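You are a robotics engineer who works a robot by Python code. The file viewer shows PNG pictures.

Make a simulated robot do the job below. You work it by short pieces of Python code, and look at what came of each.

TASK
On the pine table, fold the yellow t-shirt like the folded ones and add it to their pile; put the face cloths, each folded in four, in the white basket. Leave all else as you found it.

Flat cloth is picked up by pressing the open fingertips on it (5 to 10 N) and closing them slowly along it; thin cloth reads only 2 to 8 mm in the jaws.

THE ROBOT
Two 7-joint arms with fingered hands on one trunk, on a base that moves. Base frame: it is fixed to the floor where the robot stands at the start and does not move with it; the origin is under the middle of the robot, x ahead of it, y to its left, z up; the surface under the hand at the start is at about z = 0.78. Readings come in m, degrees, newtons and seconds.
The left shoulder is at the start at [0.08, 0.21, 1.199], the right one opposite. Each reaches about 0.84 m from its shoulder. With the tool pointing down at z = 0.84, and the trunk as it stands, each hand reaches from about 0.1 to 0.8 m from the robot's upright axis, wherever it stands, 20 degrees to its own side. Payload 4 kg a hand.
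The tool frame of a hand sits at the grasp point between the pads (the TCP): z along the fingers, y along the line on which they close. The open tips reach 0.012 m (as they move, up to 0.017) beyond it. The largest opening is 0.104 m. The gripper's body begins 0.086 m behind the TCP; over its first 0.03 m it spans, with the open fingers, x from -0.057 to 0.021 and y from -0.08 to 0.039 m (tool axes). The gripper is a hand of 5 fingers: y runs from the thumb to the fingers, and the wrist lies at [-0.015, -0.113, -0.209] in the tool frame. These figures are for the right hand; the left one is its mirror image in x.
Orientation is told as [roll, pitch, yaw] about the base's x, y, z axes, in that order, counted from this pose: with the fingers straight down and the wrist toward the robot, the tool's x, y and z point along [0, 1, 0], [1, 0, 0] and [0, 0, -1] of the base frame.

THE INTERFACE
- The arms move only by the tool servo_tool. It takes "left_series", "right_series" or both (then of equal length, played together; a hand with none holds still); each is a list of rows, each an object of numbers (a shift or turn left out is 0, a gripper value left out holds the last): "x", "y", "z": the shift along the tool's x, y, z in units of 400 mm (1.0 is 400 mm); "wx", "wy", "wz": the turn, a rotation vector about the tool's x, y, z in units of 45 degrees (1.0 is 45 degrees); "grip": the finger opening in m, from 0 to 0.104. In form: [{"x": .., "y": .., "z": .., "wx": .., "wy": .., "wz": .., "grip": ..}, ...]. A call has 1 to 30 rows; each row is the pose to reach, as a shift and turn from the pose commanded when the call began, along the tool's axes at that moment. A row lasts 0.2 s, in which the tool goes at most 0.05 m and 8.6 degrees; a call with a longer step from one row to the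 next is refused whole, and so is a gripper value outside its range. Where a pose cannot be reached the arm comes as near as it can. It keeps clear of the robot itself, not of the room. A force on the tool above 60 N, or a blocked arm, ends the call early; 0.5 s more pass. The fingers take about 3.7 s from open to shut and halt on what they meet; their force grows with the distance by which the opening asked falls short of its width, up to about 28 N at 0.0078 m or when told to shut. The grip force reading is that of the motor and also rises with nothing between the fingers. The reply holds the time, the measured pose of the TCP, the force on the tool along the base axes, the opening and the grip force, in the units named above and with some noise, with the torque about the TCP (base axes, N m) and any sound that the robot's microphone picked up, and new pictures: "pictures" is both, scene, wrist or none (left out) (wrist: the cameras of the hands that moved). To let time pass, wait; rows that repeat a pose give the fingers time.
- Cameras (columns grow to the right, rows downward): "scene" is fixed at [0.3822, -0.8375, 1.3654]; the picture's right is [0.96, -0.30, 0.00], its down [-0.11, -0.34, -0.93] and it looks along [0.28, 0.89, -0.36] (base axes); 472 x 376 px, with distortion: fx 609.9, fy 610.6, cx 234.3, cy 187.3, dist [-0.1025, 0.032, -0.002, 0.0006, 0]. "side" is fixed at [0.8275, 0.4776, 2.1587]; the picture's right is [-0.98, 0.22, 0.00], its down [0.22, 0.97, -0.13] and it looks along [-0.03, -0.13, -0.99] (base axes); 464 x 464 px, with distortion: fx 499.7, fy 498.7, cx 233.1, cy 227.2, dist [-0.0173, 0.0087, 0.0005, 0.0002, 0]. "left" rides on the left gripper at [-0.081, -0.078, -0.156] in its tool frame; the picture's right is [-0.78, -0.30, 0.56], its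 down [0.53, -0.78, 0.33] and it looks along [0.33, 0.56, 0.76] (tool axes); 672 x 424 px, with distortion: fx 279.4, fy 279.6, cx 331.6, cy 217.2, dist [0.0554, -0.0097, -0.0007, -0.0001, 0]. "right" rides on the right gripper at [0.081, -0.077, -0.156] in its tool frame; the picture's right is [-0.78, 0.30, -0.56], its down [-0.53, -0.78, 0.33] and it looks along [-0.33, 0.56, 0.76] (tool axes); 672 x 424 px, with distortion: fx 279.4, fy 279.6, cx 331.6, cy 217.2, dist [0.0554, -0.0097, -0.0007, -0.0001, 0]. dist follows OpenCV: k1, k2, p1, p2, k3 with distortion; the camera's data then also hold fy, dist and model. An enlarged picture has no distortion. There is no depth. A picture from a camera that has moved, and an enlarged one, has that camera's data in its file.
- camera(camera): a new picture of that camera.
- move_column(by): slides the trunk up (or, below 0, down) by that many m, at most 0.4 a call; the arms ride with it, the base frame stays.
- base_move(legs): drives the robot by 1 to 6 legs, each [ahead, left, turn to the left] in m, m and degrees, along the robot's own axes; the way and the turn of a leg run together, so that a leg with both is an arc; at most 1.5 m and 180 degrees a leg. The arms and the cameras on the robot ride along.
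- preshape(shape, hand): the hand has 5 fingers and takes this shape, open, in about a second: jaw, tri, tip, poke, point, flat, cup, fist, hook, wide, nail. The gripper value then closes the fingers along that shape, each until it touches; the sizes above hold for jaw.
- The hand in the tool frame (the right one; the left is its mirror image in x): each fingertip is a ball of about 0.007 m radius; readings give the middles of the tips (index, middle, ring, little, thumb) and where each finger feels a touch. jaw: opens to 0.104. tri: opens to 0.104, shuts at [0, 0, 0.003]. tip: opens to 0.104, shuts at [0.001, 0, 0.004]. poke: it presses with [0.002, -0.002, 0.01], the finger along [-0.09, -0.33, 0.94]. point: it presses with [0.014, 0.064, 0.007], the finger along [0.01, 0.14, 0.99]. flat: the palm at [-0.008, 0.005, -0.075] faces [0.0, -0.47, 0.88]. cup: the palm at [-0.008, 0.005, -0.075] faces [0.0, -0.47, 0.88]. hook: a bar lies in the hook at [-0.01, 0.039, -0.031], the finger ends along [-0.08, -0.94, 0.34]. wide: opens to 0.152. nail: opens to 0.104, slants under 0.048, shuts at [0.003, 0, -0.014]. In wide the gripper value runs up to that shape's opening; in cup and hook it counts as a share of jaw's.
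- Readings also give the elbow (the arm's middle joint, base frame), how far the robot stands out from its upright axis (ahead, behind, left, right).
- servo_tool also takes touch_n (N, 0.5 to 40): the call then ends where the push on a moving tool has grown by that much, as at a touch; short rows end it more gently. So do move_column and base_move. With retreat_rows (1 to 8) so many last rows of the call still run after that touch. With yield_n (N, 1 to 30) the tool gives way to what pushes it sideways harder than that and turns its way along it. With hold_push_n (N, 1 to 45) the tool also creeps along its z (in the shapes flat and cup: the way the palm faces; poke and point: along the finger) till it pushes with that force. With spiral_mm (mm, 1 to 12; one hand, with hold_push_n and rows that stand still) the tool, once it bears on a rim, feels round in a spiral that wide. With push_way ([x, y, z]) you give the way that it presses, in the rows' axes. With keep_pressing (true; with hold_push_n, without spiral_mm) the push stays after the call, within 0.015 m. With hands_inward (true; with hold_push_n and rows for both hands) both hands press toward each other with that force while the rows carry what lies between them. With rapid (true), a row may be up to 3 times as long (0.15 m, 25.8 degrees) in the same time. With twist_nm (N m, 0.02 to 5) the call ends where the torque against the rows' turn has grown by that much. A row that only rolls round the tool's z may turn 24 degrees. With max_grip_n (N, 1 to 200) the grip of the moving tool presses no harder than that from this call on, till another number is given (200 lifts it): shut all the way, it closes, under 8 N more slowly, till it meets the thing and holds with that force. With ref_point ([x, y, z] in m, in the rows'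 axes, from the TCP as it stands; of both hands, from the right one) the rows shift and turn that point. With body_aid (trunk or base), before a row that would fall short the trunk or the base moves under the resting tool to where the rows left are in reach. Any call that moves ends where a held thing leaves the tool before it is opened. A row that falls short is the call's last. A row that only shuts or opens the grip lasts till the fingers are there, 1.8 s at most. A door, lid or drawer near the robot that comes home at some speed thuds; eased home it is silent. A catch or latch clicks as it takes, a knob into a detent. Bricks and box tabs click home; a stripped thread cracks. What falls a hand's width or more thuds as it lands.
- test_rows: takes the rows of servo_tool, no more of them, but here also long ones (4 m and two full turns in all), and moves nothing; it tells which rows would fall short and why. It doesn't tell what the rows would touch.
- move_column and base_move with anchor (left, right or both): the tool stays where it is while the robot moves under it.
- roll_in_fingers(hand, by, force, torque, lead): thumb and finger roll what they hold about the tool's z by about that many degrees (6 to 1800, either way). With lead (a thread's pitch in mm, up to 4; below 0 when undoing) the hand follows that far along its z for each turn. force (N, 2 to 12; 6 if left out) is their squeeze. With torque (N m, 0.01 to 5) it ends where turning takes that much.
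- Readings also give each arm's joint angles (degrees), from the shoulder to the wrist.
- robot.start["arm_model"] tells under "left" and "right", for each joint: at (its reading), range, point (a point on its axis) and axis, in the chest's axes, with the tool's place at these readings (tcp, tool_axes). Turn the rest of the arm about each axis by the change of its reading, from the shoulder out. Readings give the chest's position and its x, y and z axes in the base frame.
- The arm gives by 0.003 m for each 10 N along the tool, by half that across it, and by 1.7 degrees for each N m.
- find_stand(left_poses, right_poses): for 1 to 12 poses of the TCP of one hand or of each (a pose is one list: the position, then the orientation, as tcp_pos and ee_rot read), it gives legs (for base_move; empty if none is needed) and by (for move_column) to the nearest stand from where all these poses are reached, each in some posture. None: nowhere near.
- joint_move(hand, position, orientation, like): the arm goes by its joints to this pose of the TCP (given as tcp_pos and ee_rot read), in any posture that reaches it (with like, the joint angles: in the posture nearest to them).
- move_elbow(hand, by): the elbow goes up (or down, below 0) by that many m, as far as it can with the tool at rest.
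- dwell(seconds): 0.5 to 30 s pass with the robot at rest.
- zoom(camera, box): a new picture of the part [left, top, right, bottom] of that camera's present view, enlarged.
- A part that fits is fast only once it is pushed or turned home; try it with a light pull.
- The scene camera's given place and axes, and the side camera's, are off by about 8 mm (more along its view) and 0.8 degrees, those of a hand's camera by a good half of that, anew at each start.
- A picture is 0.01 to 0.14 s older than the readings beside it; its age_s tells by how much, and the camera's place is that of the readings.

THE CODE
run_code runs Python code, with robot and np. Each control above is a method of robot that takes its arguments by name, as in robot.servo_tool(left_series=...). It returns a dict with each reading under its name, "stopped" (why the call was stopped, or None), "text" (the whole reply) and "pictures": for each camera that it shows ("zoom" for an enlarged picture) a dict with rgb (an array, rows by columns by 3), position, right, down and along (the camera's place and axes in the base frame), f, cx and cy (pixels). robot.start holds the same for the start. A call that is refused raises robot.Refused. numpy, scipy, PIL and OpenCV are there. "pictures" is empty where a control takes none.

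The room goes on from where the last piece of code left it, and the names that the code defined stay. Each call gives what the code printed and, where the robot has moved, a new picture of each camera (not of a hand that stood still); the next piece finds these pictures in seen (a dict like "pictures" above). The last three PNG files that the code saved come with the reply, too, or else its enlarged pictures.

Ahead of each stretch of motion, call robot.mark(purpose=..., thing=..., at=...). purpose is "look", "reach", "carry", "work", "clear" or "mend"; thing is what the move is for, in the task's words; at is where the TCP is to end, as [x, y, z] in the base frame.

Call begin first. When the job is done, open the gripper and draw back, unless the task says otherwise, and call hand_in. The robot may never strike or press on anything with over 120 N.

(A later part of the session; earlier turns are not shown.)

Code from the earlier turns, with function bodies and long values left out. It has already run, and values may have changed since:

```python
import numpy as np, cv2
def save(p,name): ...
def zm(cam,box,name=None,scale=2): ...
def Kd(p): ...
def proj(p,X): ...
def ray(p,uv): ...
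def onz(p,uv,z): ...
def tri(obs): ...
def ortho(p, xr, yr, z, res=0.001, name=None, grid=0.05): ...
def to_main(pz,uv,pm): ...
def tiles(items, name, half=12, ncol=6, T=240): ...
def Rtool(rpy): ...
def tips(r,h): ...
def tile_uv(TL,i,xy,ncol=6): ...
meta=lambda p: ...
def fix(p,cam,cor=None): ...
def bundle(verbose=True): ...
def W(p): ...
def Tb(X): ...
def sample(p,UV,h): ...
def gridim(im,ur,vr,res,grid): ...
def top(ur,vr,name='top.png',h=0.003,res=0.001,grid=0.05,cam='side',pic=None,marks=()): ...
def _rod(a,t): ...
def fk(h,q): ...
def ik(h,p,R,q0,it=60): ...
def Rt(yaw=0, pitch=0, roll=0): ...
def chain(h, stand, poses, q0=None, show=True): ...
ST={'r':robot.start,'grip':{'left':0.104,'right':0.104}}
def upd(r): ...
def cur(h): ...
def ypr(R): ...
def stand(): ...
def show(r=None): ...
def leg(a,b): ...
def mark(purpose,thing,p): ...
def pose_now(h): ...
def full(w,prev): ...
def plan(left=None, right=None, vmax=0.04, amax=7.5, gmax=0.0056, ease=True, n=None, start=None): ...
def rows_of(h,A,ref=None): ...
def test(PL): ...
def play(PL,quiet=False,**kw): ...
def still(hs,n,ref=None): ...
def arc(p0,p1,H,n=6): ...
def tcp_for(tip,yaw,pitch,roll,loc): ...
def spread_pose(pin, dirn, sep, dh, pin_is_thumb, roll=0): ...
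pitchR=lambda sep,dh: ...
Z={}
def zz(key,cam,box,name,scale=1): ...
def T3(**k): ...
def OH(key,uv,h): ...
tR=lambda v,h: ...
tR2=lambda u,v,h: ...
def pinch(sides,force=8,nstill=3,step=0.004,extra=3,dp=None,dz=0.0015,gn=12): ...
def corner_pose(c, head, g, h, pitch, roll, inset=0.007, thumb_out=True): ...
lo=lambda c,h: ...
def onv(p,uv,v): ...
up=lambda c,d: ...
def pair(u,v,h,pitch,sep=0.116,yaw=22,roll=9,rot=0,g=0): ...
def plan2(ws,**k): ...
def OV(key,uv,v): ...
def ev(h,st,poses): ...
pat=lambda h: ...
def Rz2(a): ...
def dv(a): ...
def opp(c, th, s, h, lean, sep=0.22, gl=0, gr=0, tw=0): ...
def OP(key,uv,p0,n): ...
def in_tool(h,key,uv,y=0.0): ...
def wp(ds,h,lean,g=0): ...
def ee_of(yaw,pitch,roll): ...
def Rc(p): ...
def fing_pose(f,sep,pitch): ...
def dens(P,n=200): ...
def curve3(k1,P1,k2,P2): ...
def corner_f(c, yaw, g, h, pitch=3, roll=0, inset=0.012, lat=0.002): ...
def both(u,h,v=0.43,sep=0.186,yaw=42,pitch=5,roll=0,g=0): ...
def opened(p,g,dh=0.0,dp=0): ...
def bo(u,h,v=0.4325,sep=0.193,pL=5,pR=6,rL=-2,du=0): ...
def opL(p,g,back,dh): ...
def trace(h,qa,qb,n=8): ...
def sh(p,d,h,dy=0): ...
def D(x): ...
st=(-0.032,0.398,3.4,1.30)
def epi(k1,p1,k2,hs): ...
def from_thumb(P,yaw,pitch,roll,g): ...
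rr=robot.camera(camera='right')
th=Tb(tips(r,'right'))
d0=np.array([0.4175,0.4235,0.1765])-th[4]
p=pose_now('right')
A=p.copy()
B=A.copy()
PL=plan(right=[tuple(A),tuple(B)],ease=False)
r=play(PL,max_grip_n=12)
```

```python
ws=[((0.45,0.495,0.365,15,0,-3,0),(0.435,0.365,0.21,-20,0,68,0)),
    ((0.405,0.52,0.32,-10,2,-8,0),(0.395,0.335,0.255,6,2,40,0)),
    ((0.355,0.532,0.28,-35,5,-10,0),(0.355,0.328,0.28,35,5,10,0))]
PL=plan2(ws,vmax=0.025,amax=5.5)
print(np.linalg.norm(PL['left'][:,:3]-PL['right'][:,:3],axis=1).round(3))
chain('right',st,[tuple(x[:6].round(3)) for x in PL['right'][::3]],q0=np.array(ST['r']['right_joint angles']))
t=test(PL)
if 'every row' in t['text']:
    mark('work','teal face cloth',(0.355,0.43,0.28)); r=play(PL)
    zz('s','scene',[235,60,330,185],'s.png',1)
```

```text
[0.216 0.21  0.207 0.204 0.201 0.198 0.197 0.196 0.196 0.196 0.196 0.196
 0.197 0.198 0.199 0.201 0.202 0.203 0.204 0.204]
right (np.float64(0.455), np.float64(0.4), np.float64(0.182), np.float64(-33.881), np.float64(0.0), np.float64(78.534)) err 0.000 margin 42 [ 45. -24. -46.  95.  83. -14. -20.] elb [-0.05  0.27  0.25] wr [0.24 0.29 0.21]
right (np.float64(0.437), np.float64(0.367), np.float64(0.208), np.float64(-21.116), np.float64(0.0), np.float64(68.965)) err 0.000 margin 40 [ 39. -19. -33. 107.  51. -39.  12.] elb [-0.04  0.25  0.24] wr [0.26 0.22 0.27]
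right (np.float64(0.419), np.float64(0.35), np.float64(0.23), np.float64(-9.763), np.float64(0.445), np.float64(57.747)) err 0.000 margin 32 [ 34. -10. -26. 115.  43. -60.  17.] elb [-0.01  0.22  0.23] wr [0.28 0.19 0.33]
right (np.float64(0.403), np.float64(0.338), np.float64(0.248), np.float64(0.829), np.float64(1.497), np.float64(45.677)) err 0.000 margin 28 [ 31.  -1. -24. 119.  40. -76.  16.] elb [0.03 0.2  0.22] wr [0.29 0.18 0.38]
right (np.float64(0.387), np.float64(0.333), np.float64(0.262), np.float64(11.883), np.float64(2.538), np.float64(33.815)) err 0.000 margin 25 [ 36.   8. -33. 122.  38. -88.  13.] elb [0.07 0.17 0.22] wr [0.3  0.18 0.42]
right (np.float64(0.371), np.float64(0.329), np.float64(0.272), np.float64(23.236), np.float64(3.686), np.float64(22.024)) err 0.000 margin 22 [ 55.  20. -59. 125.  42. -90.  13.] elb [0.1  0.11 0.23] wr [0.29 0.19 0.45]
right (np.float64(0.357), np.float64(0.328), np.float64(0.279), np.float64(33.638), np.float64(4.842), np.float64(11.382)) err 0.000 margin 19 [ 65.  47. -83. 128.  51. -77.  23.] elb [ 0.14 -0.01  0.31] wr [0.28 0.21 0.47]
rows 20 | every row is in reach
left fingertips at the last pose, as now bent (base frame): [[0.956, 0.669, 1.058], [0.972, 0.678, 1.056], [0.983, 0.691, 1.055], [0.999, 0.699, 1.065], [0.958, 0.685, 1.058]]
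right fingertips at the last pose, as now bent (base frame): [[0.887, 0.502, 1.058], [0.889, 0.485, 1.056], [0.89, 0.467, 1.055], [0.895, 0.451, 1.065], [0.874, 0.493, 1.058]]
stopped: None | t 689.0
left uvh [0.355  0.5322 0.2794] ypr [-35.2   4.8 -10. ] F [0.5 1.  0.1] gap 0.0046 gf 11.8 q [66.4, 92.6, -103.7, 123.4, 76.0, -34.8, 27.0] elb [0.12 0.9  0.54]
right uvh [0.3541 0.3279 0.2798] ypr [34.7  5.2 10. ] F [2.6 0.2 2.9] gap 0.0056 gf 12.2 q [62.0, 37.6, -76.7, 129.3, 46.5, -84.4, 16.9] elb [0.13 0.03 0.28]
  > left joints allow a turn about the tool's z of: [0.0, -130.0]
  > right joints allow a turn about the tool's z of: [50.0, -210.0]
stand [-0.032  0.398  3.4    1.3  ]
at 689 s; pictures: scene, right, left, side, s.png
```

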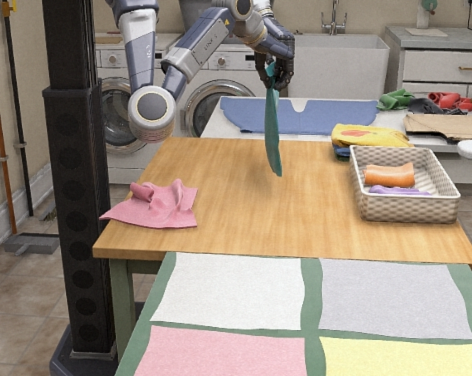

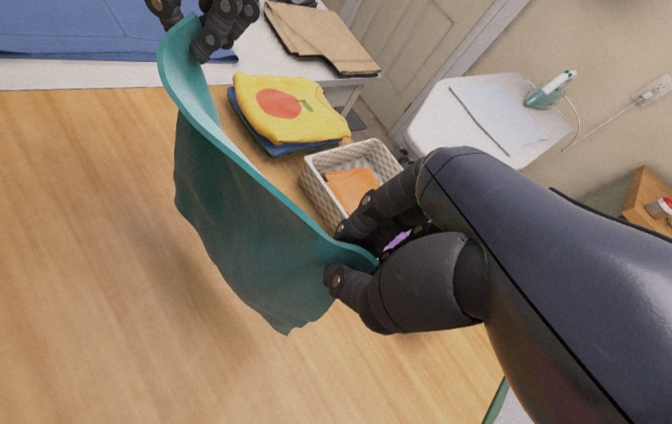

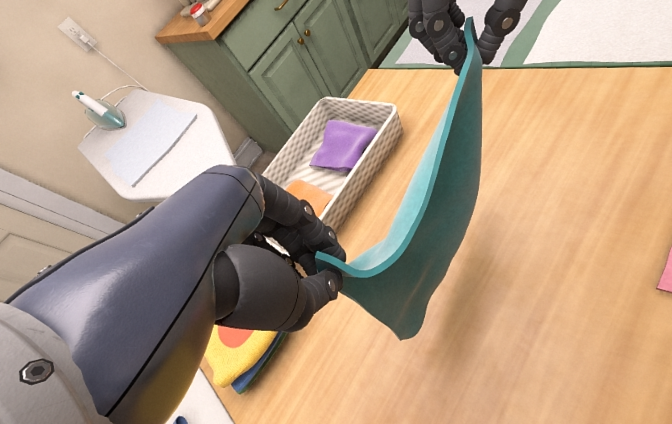

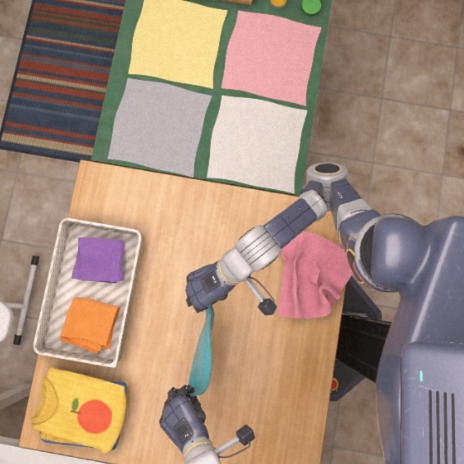

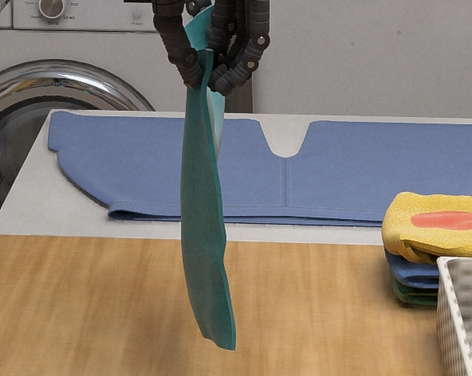

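```python
Z['R']=(fix(seen['right'],'right'),1); Z['L']=(fix(seen['left'],'left'),1)
T3(s=(234,348),R=(289,334)); T3(L=(404,339),R=(178,207))
T3(L=(318,254),R=(192,15)); T3(L=(470,18),R=(377,262))
```

```text
[0.3878 0.3036 0.0609] [np.float64(0.0012), np.float64(0.0012)]
[0.3606 0.5407 0.0229] [np.float64(0.0037), np.float64(0.0037)]
[0.3559 0.5268 0.3009] [np.float64(0.0001), np.float64(0.0001)]
[0.3616 0.3187 0.3025] [np.float64(0.0011), np.float64(0.0011)]
at 689 s; pictures: none, as the robot has not moved
```

```python
ws=[both(0.365,0.24,0.43,0.208,35,5,14),both(0.395,0.208,0.43,0.208,35,5,15),both(0.455,0.172,0.43,0.208,35,2,15),both(0.518,0.135,0.43,0.208,35,0,14),both(0.50,0.125,0.43,0.208,37,6,12),both(0.46,0.103,0.43,0.208,39,15,8),both(0.43,0.072,0.43,0.208,41,22,3)]
PL=plan2(ws,vmax=0.018,amax=5)
for h in('left','right'): chain(h,st,[tuple(float(y) for y in x[:6].round(3)) for x in PL[h][::6]]+[tuple(float(y) for y in PL[h][-1][:6])],q0=np.array(ST['r'][h+'_joint angles']))
t=test(PL)
if 'every row' in t['text']:
    mark('work','teal face cloth',(0.43,0.43,0.072)); r=play(PL)
    top((0.30,0.60),(0.25,0.62),'t.png',res=0.0005,grid=0.02); zz('s','scene',[255,140,355,205],'s.png',2)
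```

```text
left (0.356, 0.533, 0.271, -35.144, 4.856, -11.016) err 0.000 margin 25 [ 70.  67. -92. 122.  70. -57.  15.] elb [0.09 0.88 0.4 ] wr [0.28 0.65 0.46]
left (0.414, 0.534, 0.195, -35.0, 4.404, -15.0) err 0.000 margin 44 [ 63.  47. -86. 102.  66. -61.  -4.] elb [0.1  0.82 0.31] wr [0.35 0.66 0.38]
left (0.503, 0.534, 0.149, -35.0, 0.443, -14.619) err 0.000 margin 55 [ 41.  47. -71.  75.  67. -60. -14.] elb [0.17 0.78 0.31] wr [0.45 0.66 0.35]
left (0.453, 0.534, 0.097, -39.419, 16.613, -7.043) err 0.000 margin 49 [ 58.  15. -63.  86.  57. -57. -49.] elb [0.05 0.68 0.23] wr [0.35 0.67 0.26]
left (0.43, 0.534, 0.072, -41.0, 22.0, -2.9999999999999996) err 0.000 margin 55 [ 51.   0. -42.  86.  56. -60. -71.] elb [0.02 0.61 0.22] wr [0.31 0.67 0.22]
right (0.355, 0.327, 0.272, 34.784, 5.144, 11.016) err 0.000 margin 19 [ 67.  50. -87. 128.  52. -72.  24.] elb [ 0.14 -0.02  0.33] wr [0.28 0.21 0.46]
right (0.414, 0.326, 0.195, 35.0, 4.404, 15.0) err 0.000 margin 39 [ 66.  38. -86. 108.  53. -65.   4.] elb [0.13 0.02 0.28] wr [0.35 0.2  0.38]
right (0.503, 0.326, 0.149, 35.0, 0.443, 14.619) err 0.000 margin 54 [ 44.  43. -71.  82.  57. -61.  -4.] elb [0.2  0.05 0.3 ] wr [0.45 0.2  0.35]
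right (0.453, 0.326, 0.097, 39.419, 16.613, 7.043) err 0.000 margin 48 [ 59.   5. -59.  92.  45. -57. -46.] elb [0.05 0.17 0.22] wr [0.35 0.19 0.26]
right (0.43, 0.326, 0.072, 41.0, 22.0, 2.9999999999999996) err 0.000 margin 55 [ 47.  -8. -37.  92.  50. -54. -68.] elb [0.01 0.22 0.22] wr [0.31 0.19 0.22]
rows 22 | every row is in reach
left fingertips at the last pose, as now bent (base frame): [[1.027, 0.641, 0.853], [1.043, 0.65, 0.853], [1.055, 0.661, 0.853], [1.069, 0.671, 0.864], [1.028, 0.657, 0.85]]
right fingertips at the last pose, as now bent (base frame): [[0.955, 0.471, 0.853], [0.959, 0.455, 0.851], [0.962, 0.438, 0.852], [0.965, 0.422, 0.864], [0.944, 0.462, 0.849]]
stopped: None | t 695.8
left uvh [0.4315 0.5342 0.0728] ypr [-41.   22.   -2.8] F [ 2.1 -1.4  0.7] gap 0.0048 gf 12.3 q [71.1, 48.9, -118.5, 87.0, 94.9, -12.2, -50.7] elb [0.08 0.84 0.33]
right uvh [0.4302 0.3264 0.0725] ypr [41.  21.7  3. ] F [ 2.5 -0.2  3.2] gap 0.0056 gf 12.2 q [96.2, 23.1, -116.4, 92.4, 58.3, -30.7, -41.7] elb [0.03 0.07 0.25]
  > left joints allow a turn about the tool's z of: [180.0, 0.0]
  > right joints allow a turn about the tool's z of: [10.0, -260.0]
stand [-0.031  0.398  3.4    1.299]
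at 696 s; pictures: scene, right, left, side, t.png, s.png
```

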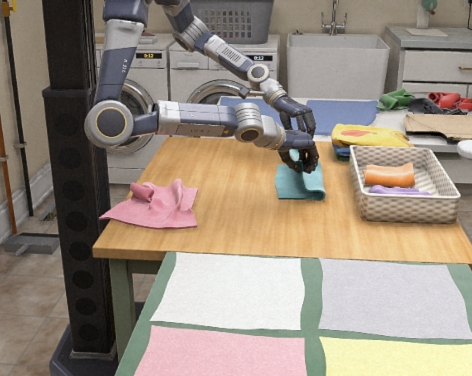

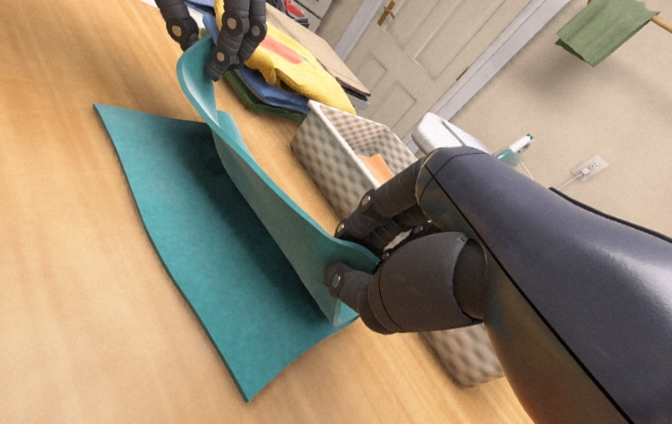

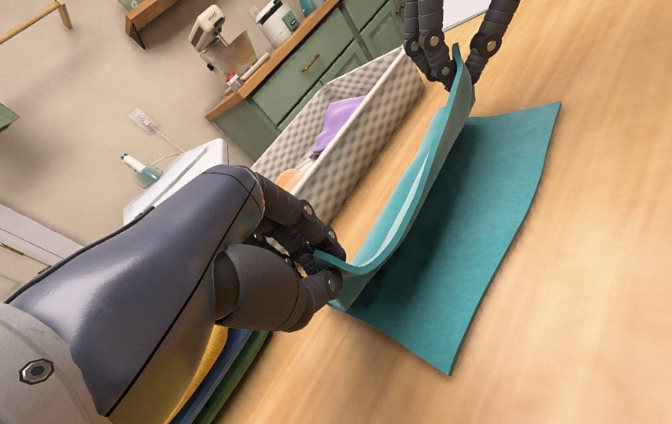

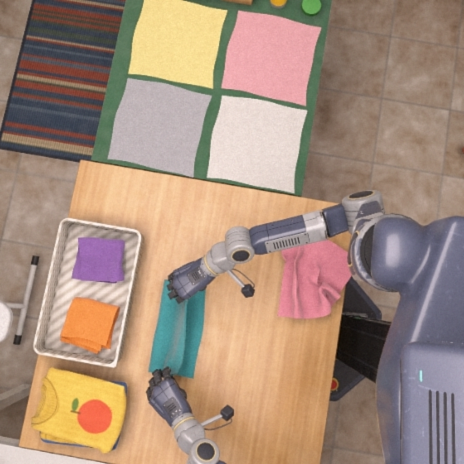

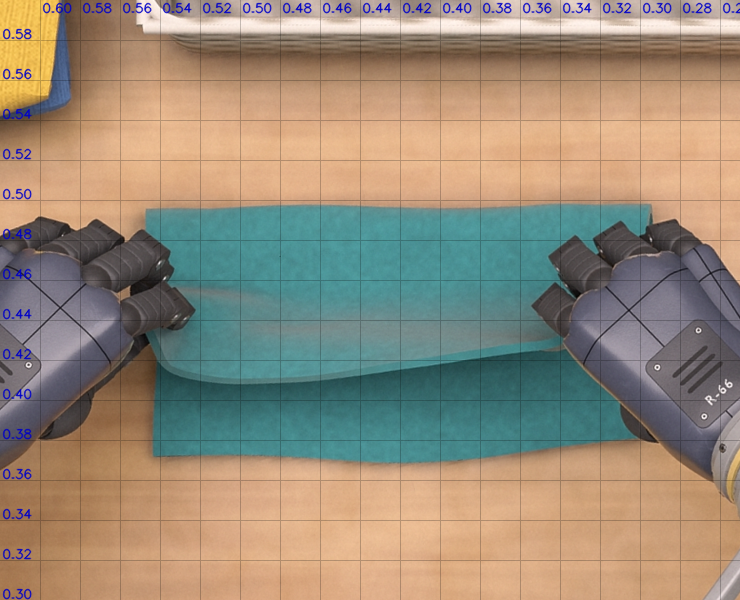

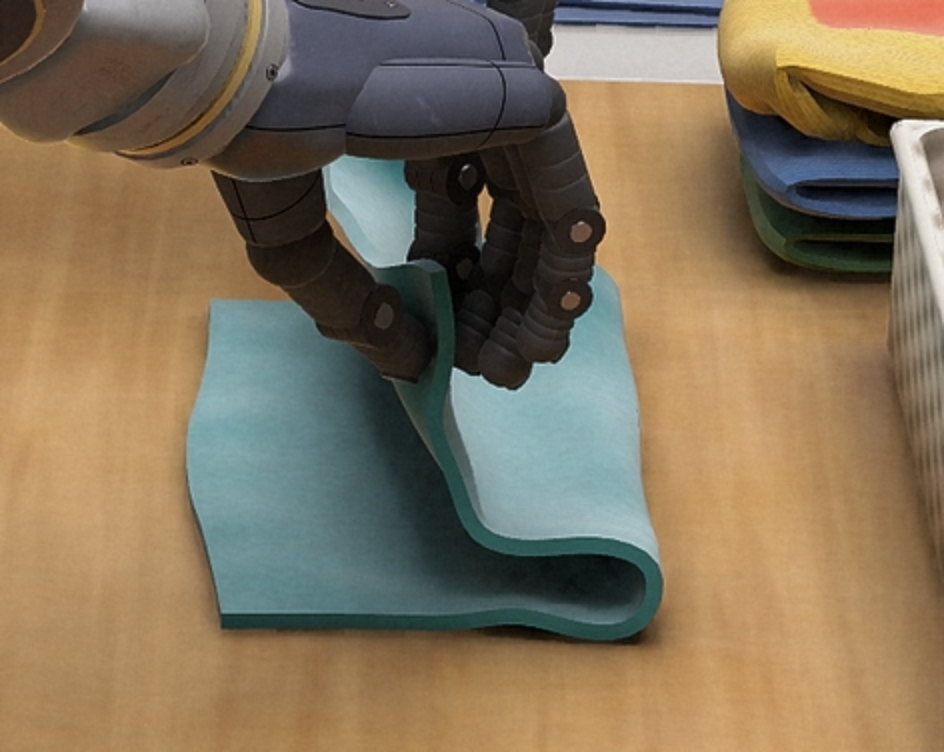

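```python
Z['R']=(fix(seen['right'],'right'),1); Z['L']=(fix(seen['left'],'left'),1)
cr=T3(R=(248,400),L=(561,101)); cl=T3(R=(94,104),L=(449,374))
ws=[((cl[0]+0.036,cl[1]-0.016,0.05,-46,19,-2,0),(cr[0]+0.034,cr[1]+0.027,0.05,40,20,3,0)),
    ((cl[0]+0.021,cl[1]-0.019,0.026,-50,16,0,0),(cr[0]+0.021,cr[1]+0.024,0.026,39,18,2,0))]
print(ws[1])
PL=plan2(ws,vmax=0.015,amax=4)
t=test(PL)
if 'every row' in t['text']:
    r=play(PL)
    zz('l','left',[222,140,500,400],'l.png',1); zz('r','right',[170,140,450,400],'r.png',1); zz('s','scene',[265,160,335,205],'s.png',2)
```

```text
[0.3801 0.2957 0.0065] [np.float64(0.0005), np.float64(0.0005)]
[0.371  0.5432 0.006 ] [np.float64(0.0009), np.float64(0.0009)]
((np.float64(0.39202777748280215), np.float64(0.5242228861045253), 0.026, -50, 16, 0, 0), (np.float64(0.40113595133972313), np.float64(0.31971707034100794), 0.026, 39, 18, 2, 0))
rows 7 | every row is in reach
left fingertips at the last pose, as now bent (base frame): [[0.985, 0.647, 0.805], [1.002, 0.654, 0.805], [1.016, 0.663, 0.807], [1.03, 0.669, 0.819], [0.989, 0.662, 0.804]]
right fingertips at the last pose, as now bent (base frame): [[0.928, 0.476, 0.805], [0.93, 0.459, 0.804], [0.932, 0.442, 0.806], [0.935, 0.427, 0.817], [0.916, 0.467, 0.803]]
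stopped: None | t 697.9
left uvh [0.3914 0.5239 0.0263] ypr [-49.9  16.3  -0.1] F [ 2.4 -1.9  1.1] gap 0.0048 gf 11.5 q [70.7, 46.7, -123.1, 84.0, 94.0, -15.0, -58.1] elb [0.08 0.83 0.32]
right uvh [0.4013 0.3192 0.0257] ypr [38.8 18.3  1.9] F [1.5 1.4 1.2] gap 0.0056 gf 12.1 q [95.3, 29.5, -128.1, 89.3, 48.1, -18.0, -25.8] elb [0.04 0.03 0.27]
  > left joints allow a turn about the tool's z of: [180.0, 0.0]
  > right joints allow a turn about the tool's z of: [10.0, -10.0]
stand [-0.031  0.398  3.4    1.301]
at 698 s; pictures: scene, right, left, side, l.png, r.png, s.png
```

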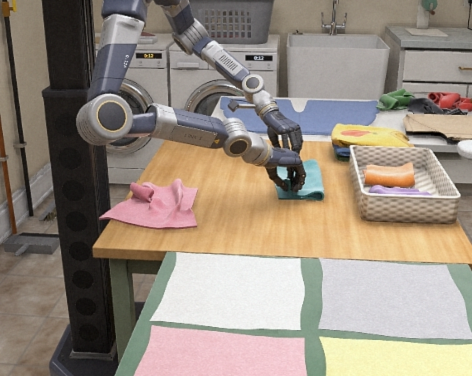

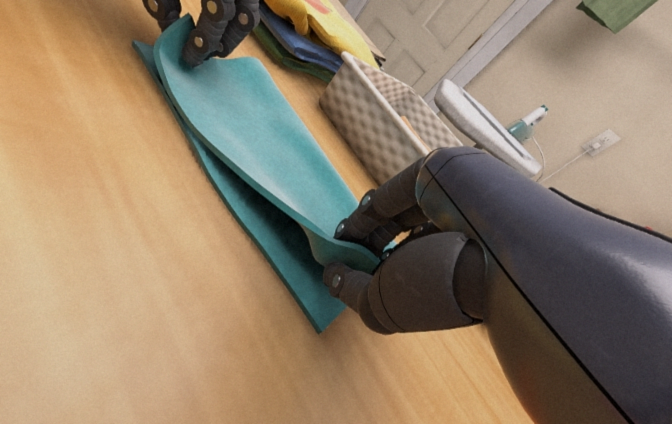

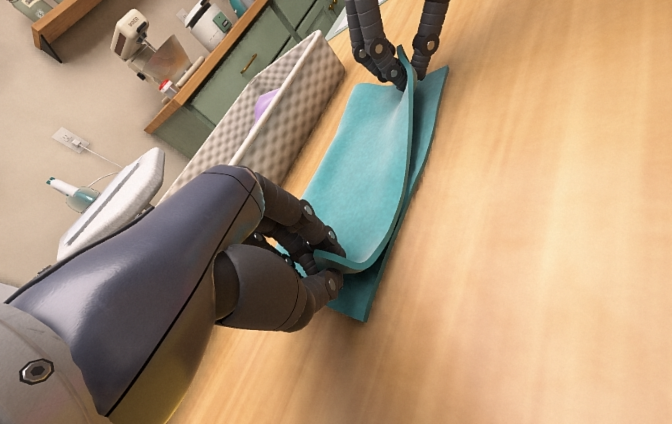

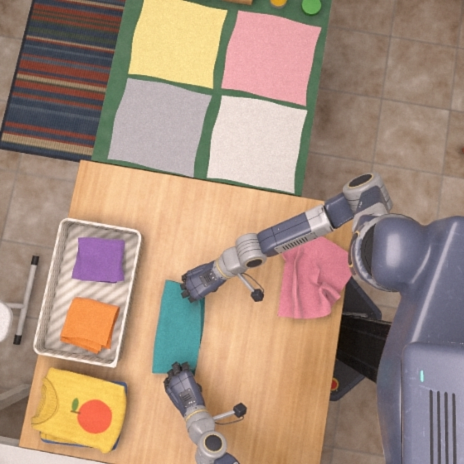

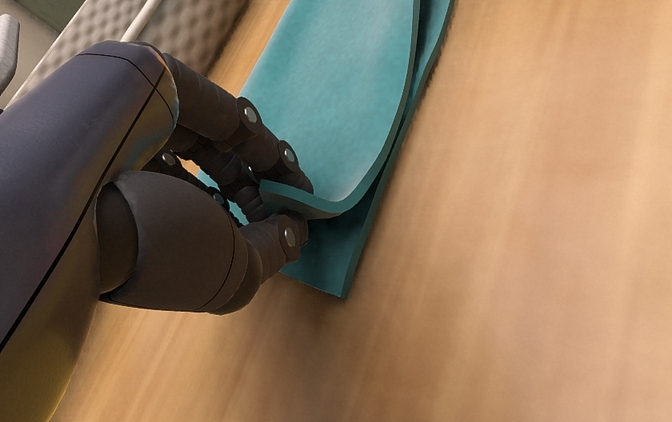

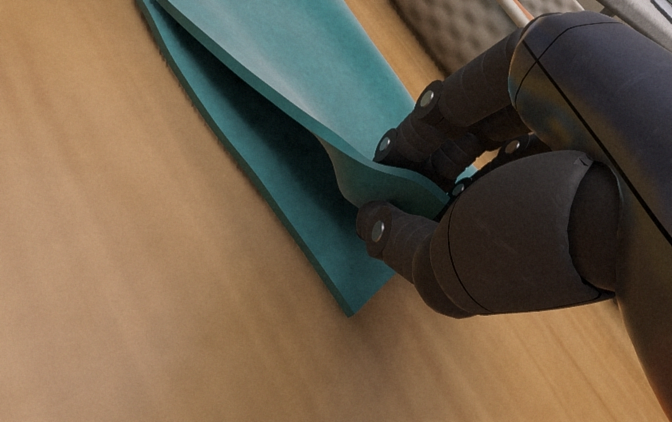

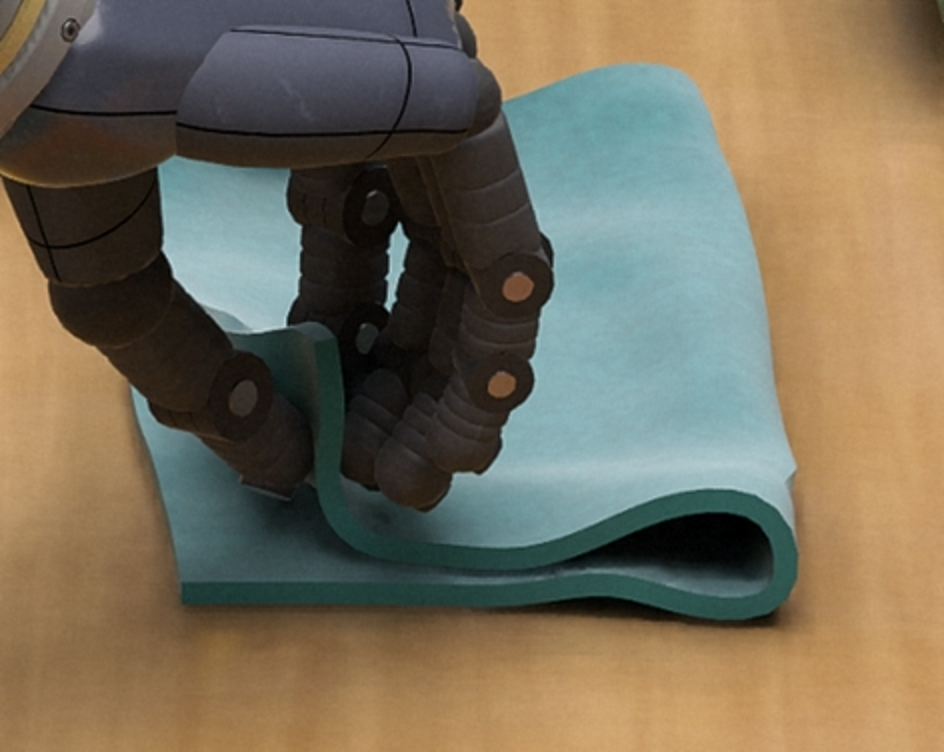

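```python
pl,pr=pose_now('left'),pose_now('right')
ws=[(tuple(opened(pl,0.02,0.001,-1)),tuple(opened(pr,0.02,0.001,-1))),
    (tuple(opened(pl,0.052,0.004,-6)),tuple(opened(pr,0.052,0.004,-6))),
    (tuple(opened(pl,0.058,0.02,-10)),tuple(opened(pr,0.058,0.02,-11))),
    ((0.385,0.60,0.11,-62,3,-4,0.05),(0.405,0.34,0.085,62,3,2,0.058)),
    ((0.385,0.66,0.14,-70,3,-6,0.04),(0.43,0.385,0.085,88,3,2,0.058))]
PL=plan2(ws,vmax=0.03,amax=6)
t=test(PL)
if 'every row' in t['text']:
    mark('clear','teal face cloth',(0.43,0.385,0.085)); r=play(PL)
    top((0.30,0.60),(0.25,0.62),'t.png',res=0.0005,grid=0.02); zz('s','scene',[265,160,335,205],'s.png',2)
```

```text
rows 21 | every row is in reach
left fingertips at the last pose, as now bent (base frame): [[1.026, 0.778, 0.917], [1.044, 0.778, 0.916], [1.061, 0.781, 0.917], [1.078, 0.779, 0.928], [1.035, 0.79, 0.919]]
right fingertips at the last pose, as now bent (base frame): [[0.969, 0.529, 0.861], [0.984, 0.52, 0.862], [0.998, 0.511, 0.864], [1.013, 0.506, 0.875], [0.968, 0.514, 0.863]]
stopped: None | t 703.1
left uvh [0.3855 0.6599 0.1396] ypr [-69.9   2.9  -5.8] F [ 1.4 -0.1 -0.4] gap 0.041 gf 0.1 q [69.4, 68.7, -104.1, 82.9, 110.8, -59.6, -69.3] elb [0.1  0.88 0.42]
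right uvh [0.4297 0.3862 0.0849] ypr [87.9  2.9  2.2] F [0.7 1.6 2.1] gap 0.057 gf 0.0 q [36.9, 49.2, -87.9, 73.4, 84.9, -56.9, -58.1] elb [0.24 0.05 0.32]
  > left joints allow a turn about the tool's z of: [130.0, -30.0]
  > right joints allow a turn about the tool's z of: [220.0, -120.0]
stand [-0.032  0.398  3.4    1.3  ]
at 703 s; pictures: scene, right, left, side, t.png, s.png
```

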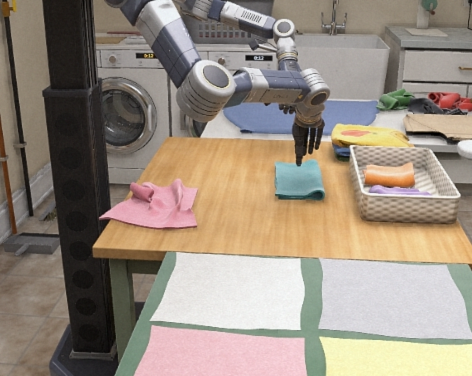

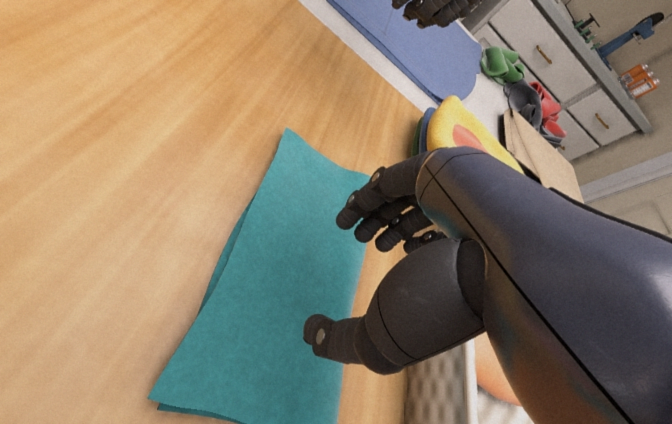

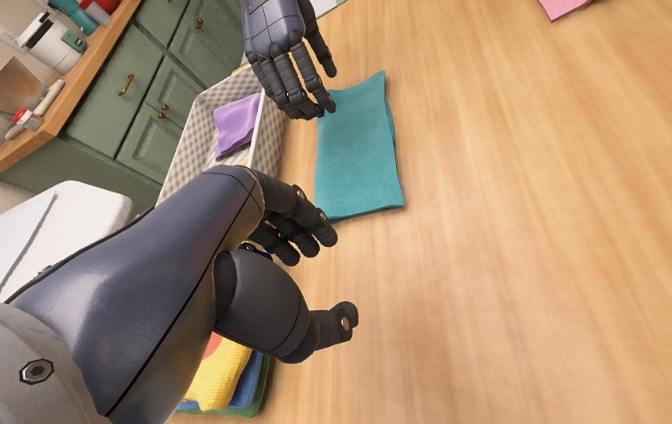

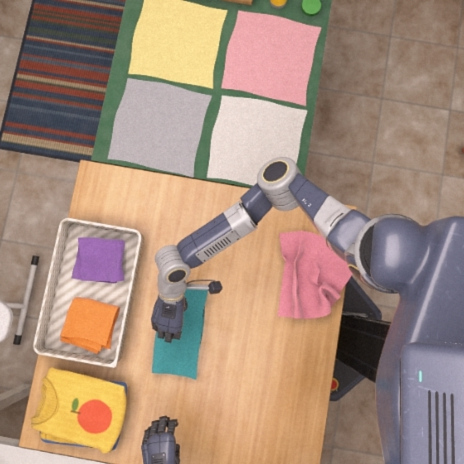

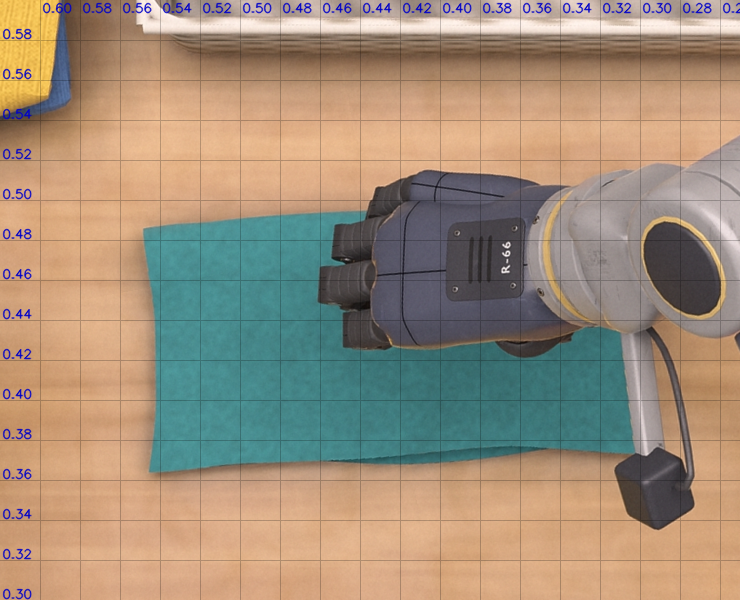

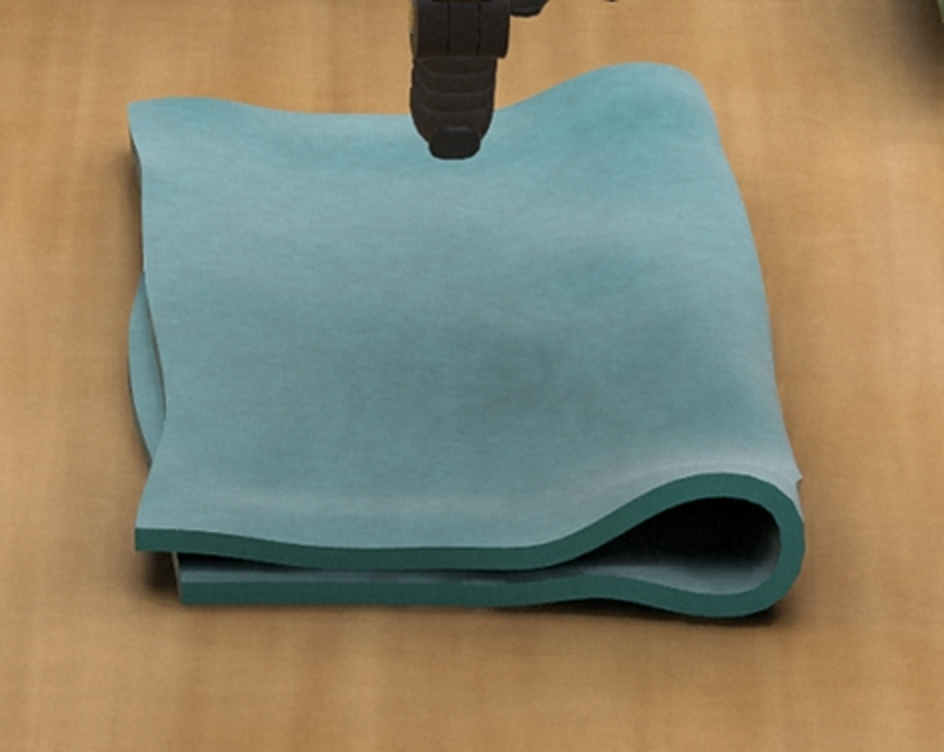

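```python
PL=plan(right=[(0.428,0.424,0.055,92,3,2,0.058),(0.428,0.430,0.024,92,3,2,0.058)],vmax=0.025)
t=test(PL)
if 'every row' in t['text']:
    mark('reach','teal face cloth',(0.428,0.43,0.02)); r=play(PL,quiet=True)
    mark('work','teal face cloth',(0.428,0.43,0.02))
    r=pinch({'right':0},force=8,dp={'right':3},step=0.005)
    print(r['right_fingertips'])
    zz('r','right',[190,140,450,380],'r.png',2); zz('s','scene',[265,150,335,205],'s.png',1); zz('l','left',[300,70,420,230],'l.png',1)
```

```text
rows 6 | every row is in reach
right fingertips at the last pose, as now bent (base frame): [[0.992, 0.595, 0.802], [1.008, 0.589, 0.802], [1.024, 0.583, 0.805], [1.039, 0.579, 0.817], [0.973, 0.524, 0.799]]
stopped: None | t 708.9
left uvh [0.3856 0.6598 0.1398] ypr [-69.9   2.9  -5.7] F [ 1.4  0.3 -0.8] gap 0.041 gf 0.1 q [69.4, 68.8, -104.0, 82.9, 110.8, -59.6, -69.2] elb [0.1  0.88 0.42]
right uvh [0.4283 0.4304 0.0162] ypr [92.2  6.4  2. ] F [ 0.7 -0.5  7.8] gap 0.017 gf 11.8 q [23.8, 43.1, -82.0, 55.5, 91.6, -52.0, -75.4] elb [0.24 0.1  0.3 ]
  > left_mean force: [1.47, -0.29, -0.78]
  > right_mean force: [0.87, -0.71, 8.25]
  > right joints allow a turn about the tool's z of: [210.0, -60.0]
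stand [-0.032  0.398  3.4    1.3  ]
[[0.006, 0.0156, 0.0047], [-0.0108, 0.0156, 0.0026], [-0.0276, 0.0121, -0.0004], [-0.0434, 0.0125, -0.0119], [0.0012, -0.0085, 0.0016]]
at 709 s; pictures: scene, right, side, r.png, s.png, l.png
```

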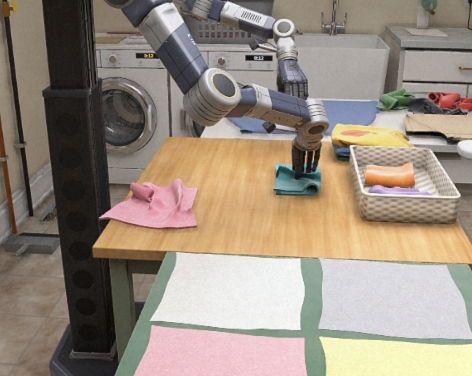

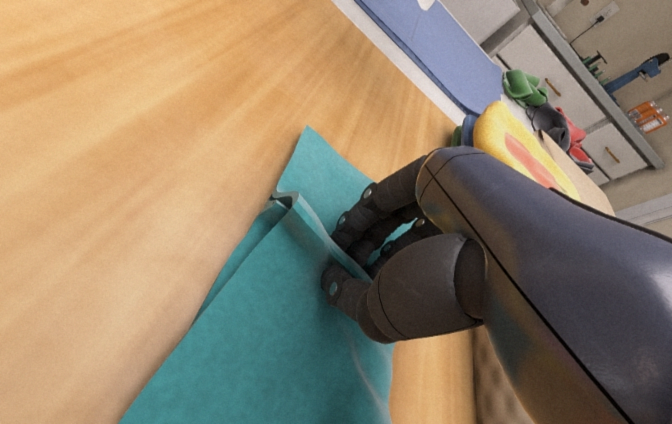

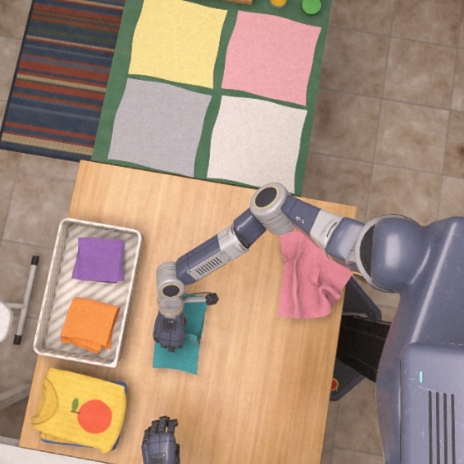

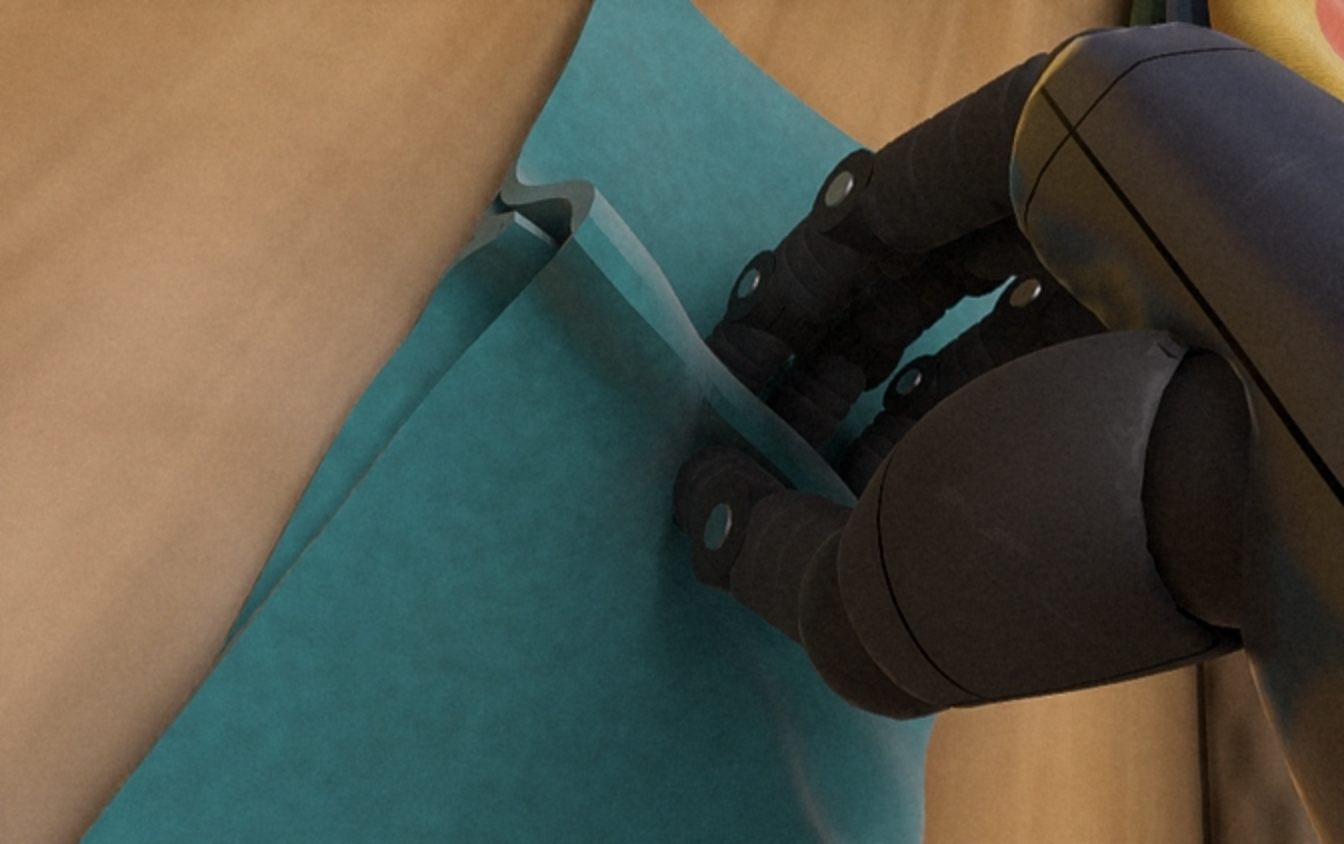

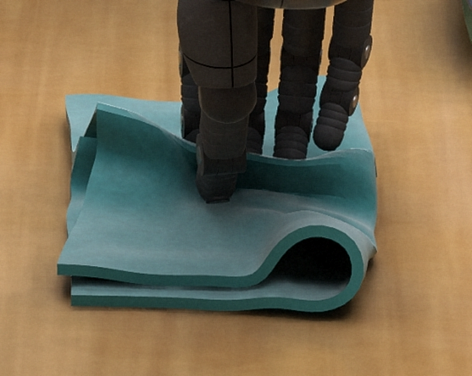

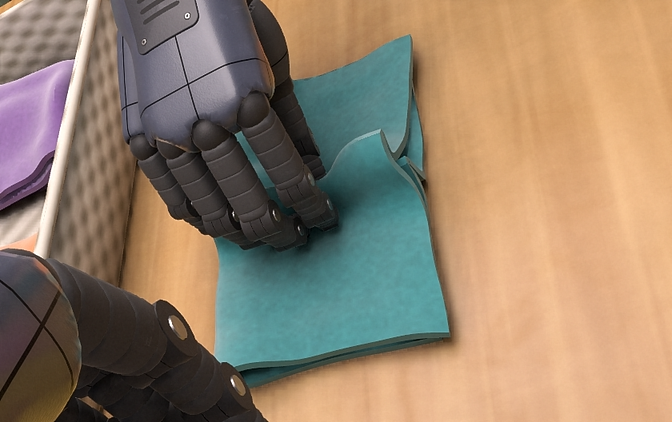

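```python
p=pose_now('right'); print(p)
PL=plan(right=[(0.428,0.43,0.04,92,5,2,0),(0.428,0.43,0.085,92,4,1,0)],vmax=0.012)
mark('work','teal face cloth',(0.428,0.43,0.17)); r=play(PL)
zz('r','right',[190,140,450,380],'r.png',2); zz('s','scene',[260,135,340,205],'s.png',1); zz('l','left',[290,40,420,230],'l.png',1)
```

```text
[4.28308561e-01 4.30390365e-01 1.62000000e-02 9.22000000e+01
 6.40000000e+00 2.00000000e+00 0.00000000e+00]
stopped: None | t 710.9
left uvh [0.3857 0.6598 0.1397] ypr [-69.9   2.9  -5.8] F [ 1.5  0.3 -0.8] gap 0.041 gf 0.0 q [69.4, 68.8, -104.1, 83.0, 110.8, -59.6, -69.2] elb [0.1  0.88 0.42]
right uvh [0.4271 0.4302 0.0831] ypr [92.2  3.6  1.1] F [2.5 0.8 1.1] gap 0.0115 gf 12.2 q [28.2, 49.3, -85.2, 69.7, 85.2, -55.5, -59.2] elb [0.25 0.08 0.32]
  > right joints allow a turn about the tool's z of: [230.0, -110.0]
stand [-0.032  0.398  3.4    1.3  ]
at 711 s; pictures: scene, right, side, r.png, s.png, l.png
```

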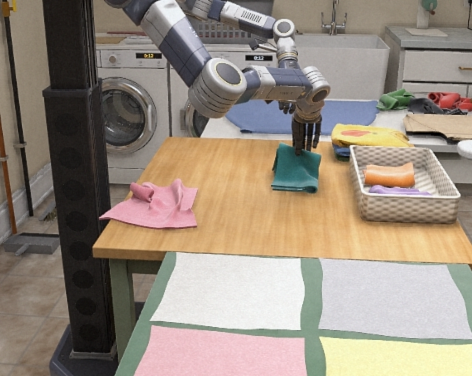

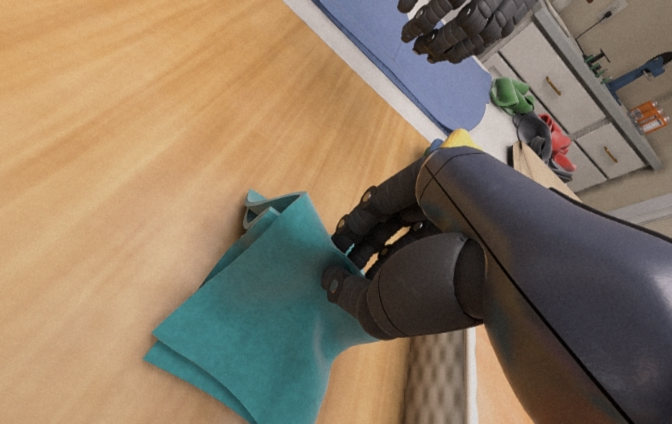

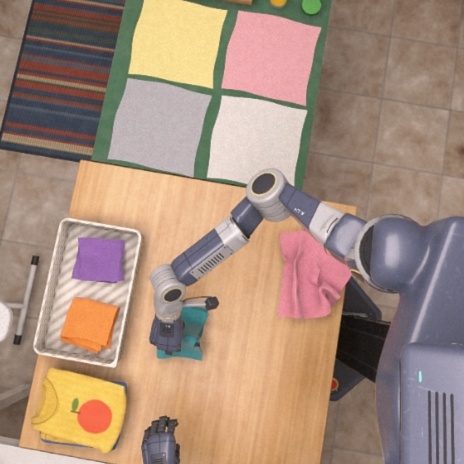

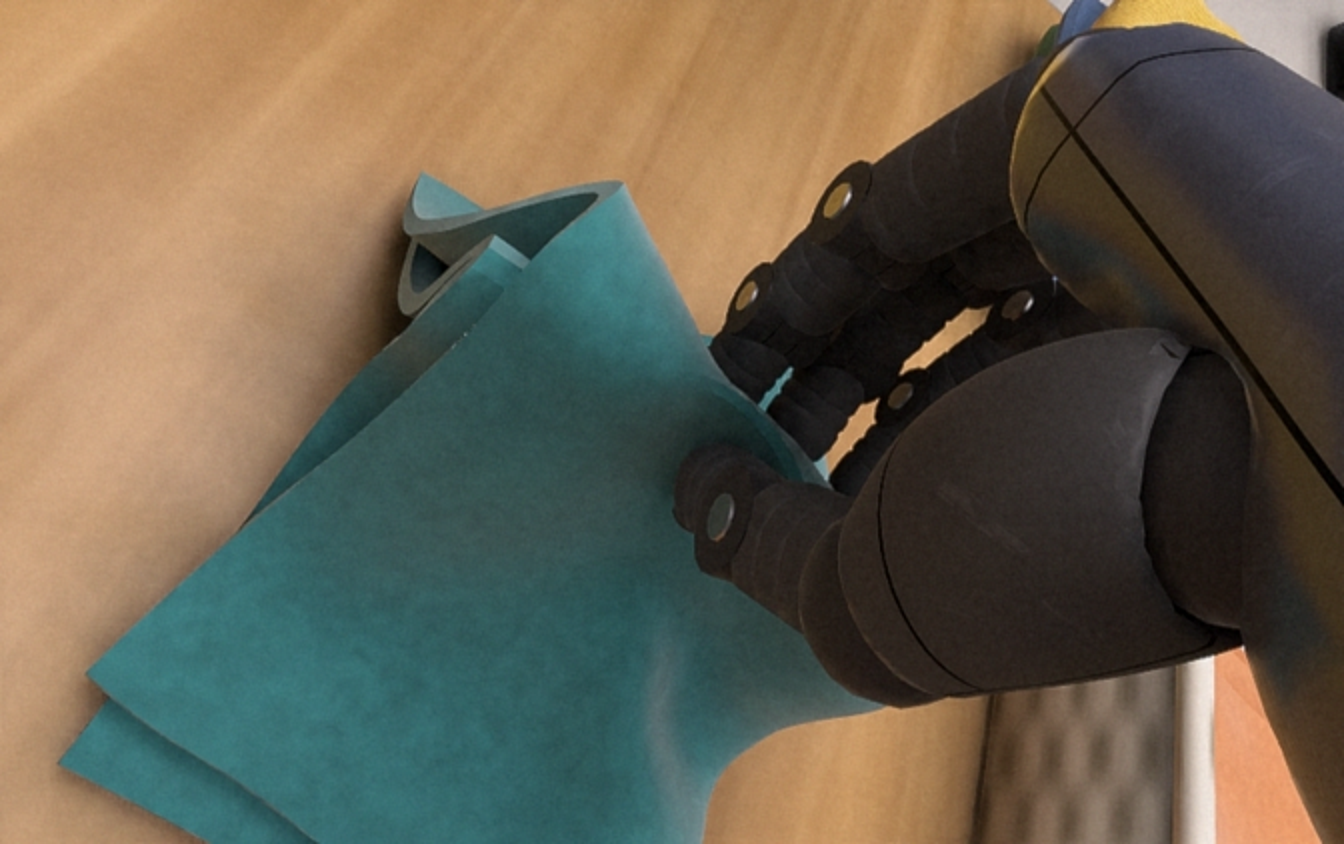

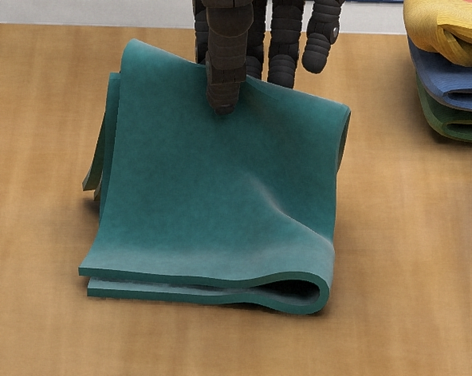

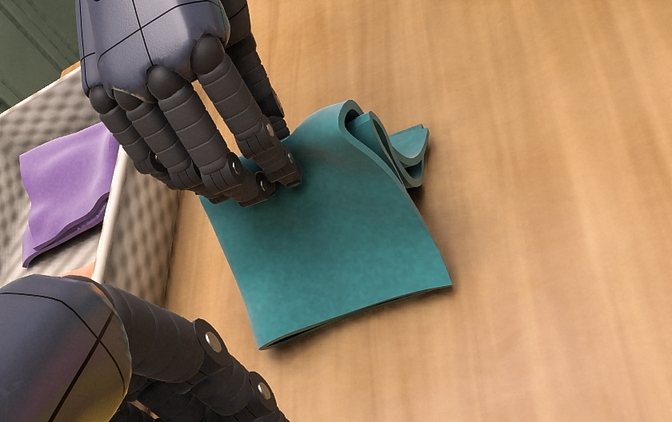

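```python
PL=plan(right=[(0.43,0.428,0.14,90,4,0,0),(0.47,0.40,0.21,70,8,0,0),(0.60,0.32,0.235,22,18,0,0),(0.70,0.277,0.215,0,28,0,0)],vmax=0.022,amax=5)
t=test(PL)
if 'every row' in t['text']:
    mark('carry','teal face cloth',(0.644,0.277,0.095)); r=play(PL)
    zz('r','right',[150,140,450,400],'r.png',2); zz('s','scene',[365,100,460,205],'s.png',2); zz('l','left',[130,20,330,220],'l.png',1)
```

```text
rows 25 | every row is in reach
right fingertips at the last pose, as now bent (base frame): [[1.193, 0.314, 0.998], [1.186, 0.298, 0.998], [1.175, 0.286, 0.998], [1.165, 0.272, 1.01], [1.174, 0.317, 0.991]]
stopped: None | t 716.5
left uvh [0.3857 0.6597 0.1397] ypr [-69.9   2.9  -5.7] F [ 2.   2.  -0.1] gap 0.041 gf 0.1 q [69.5, 68.7, -104.1, 83.0, 110.8, -59.6, -69.3] elb [0.1  0.88 0.42]
right uvh [0.699  0.276  0.2151] ypr [-0.  28.   0.1] F [2.3 1.6 1. ] gap 0.011 gf 12.0 q [25.4, 47.5, -60.5, 67.3, -4.7, -42.1, 50.8] elb [0.25 0.09 0.31]
  > right joints allow a turn about the tool's z of: [100.0, -30.0]
stand [-0.032  0.398  3.4    1.3  ]
at 717 s; pictures: scene, right, side, r.png, s.png, l.png
```

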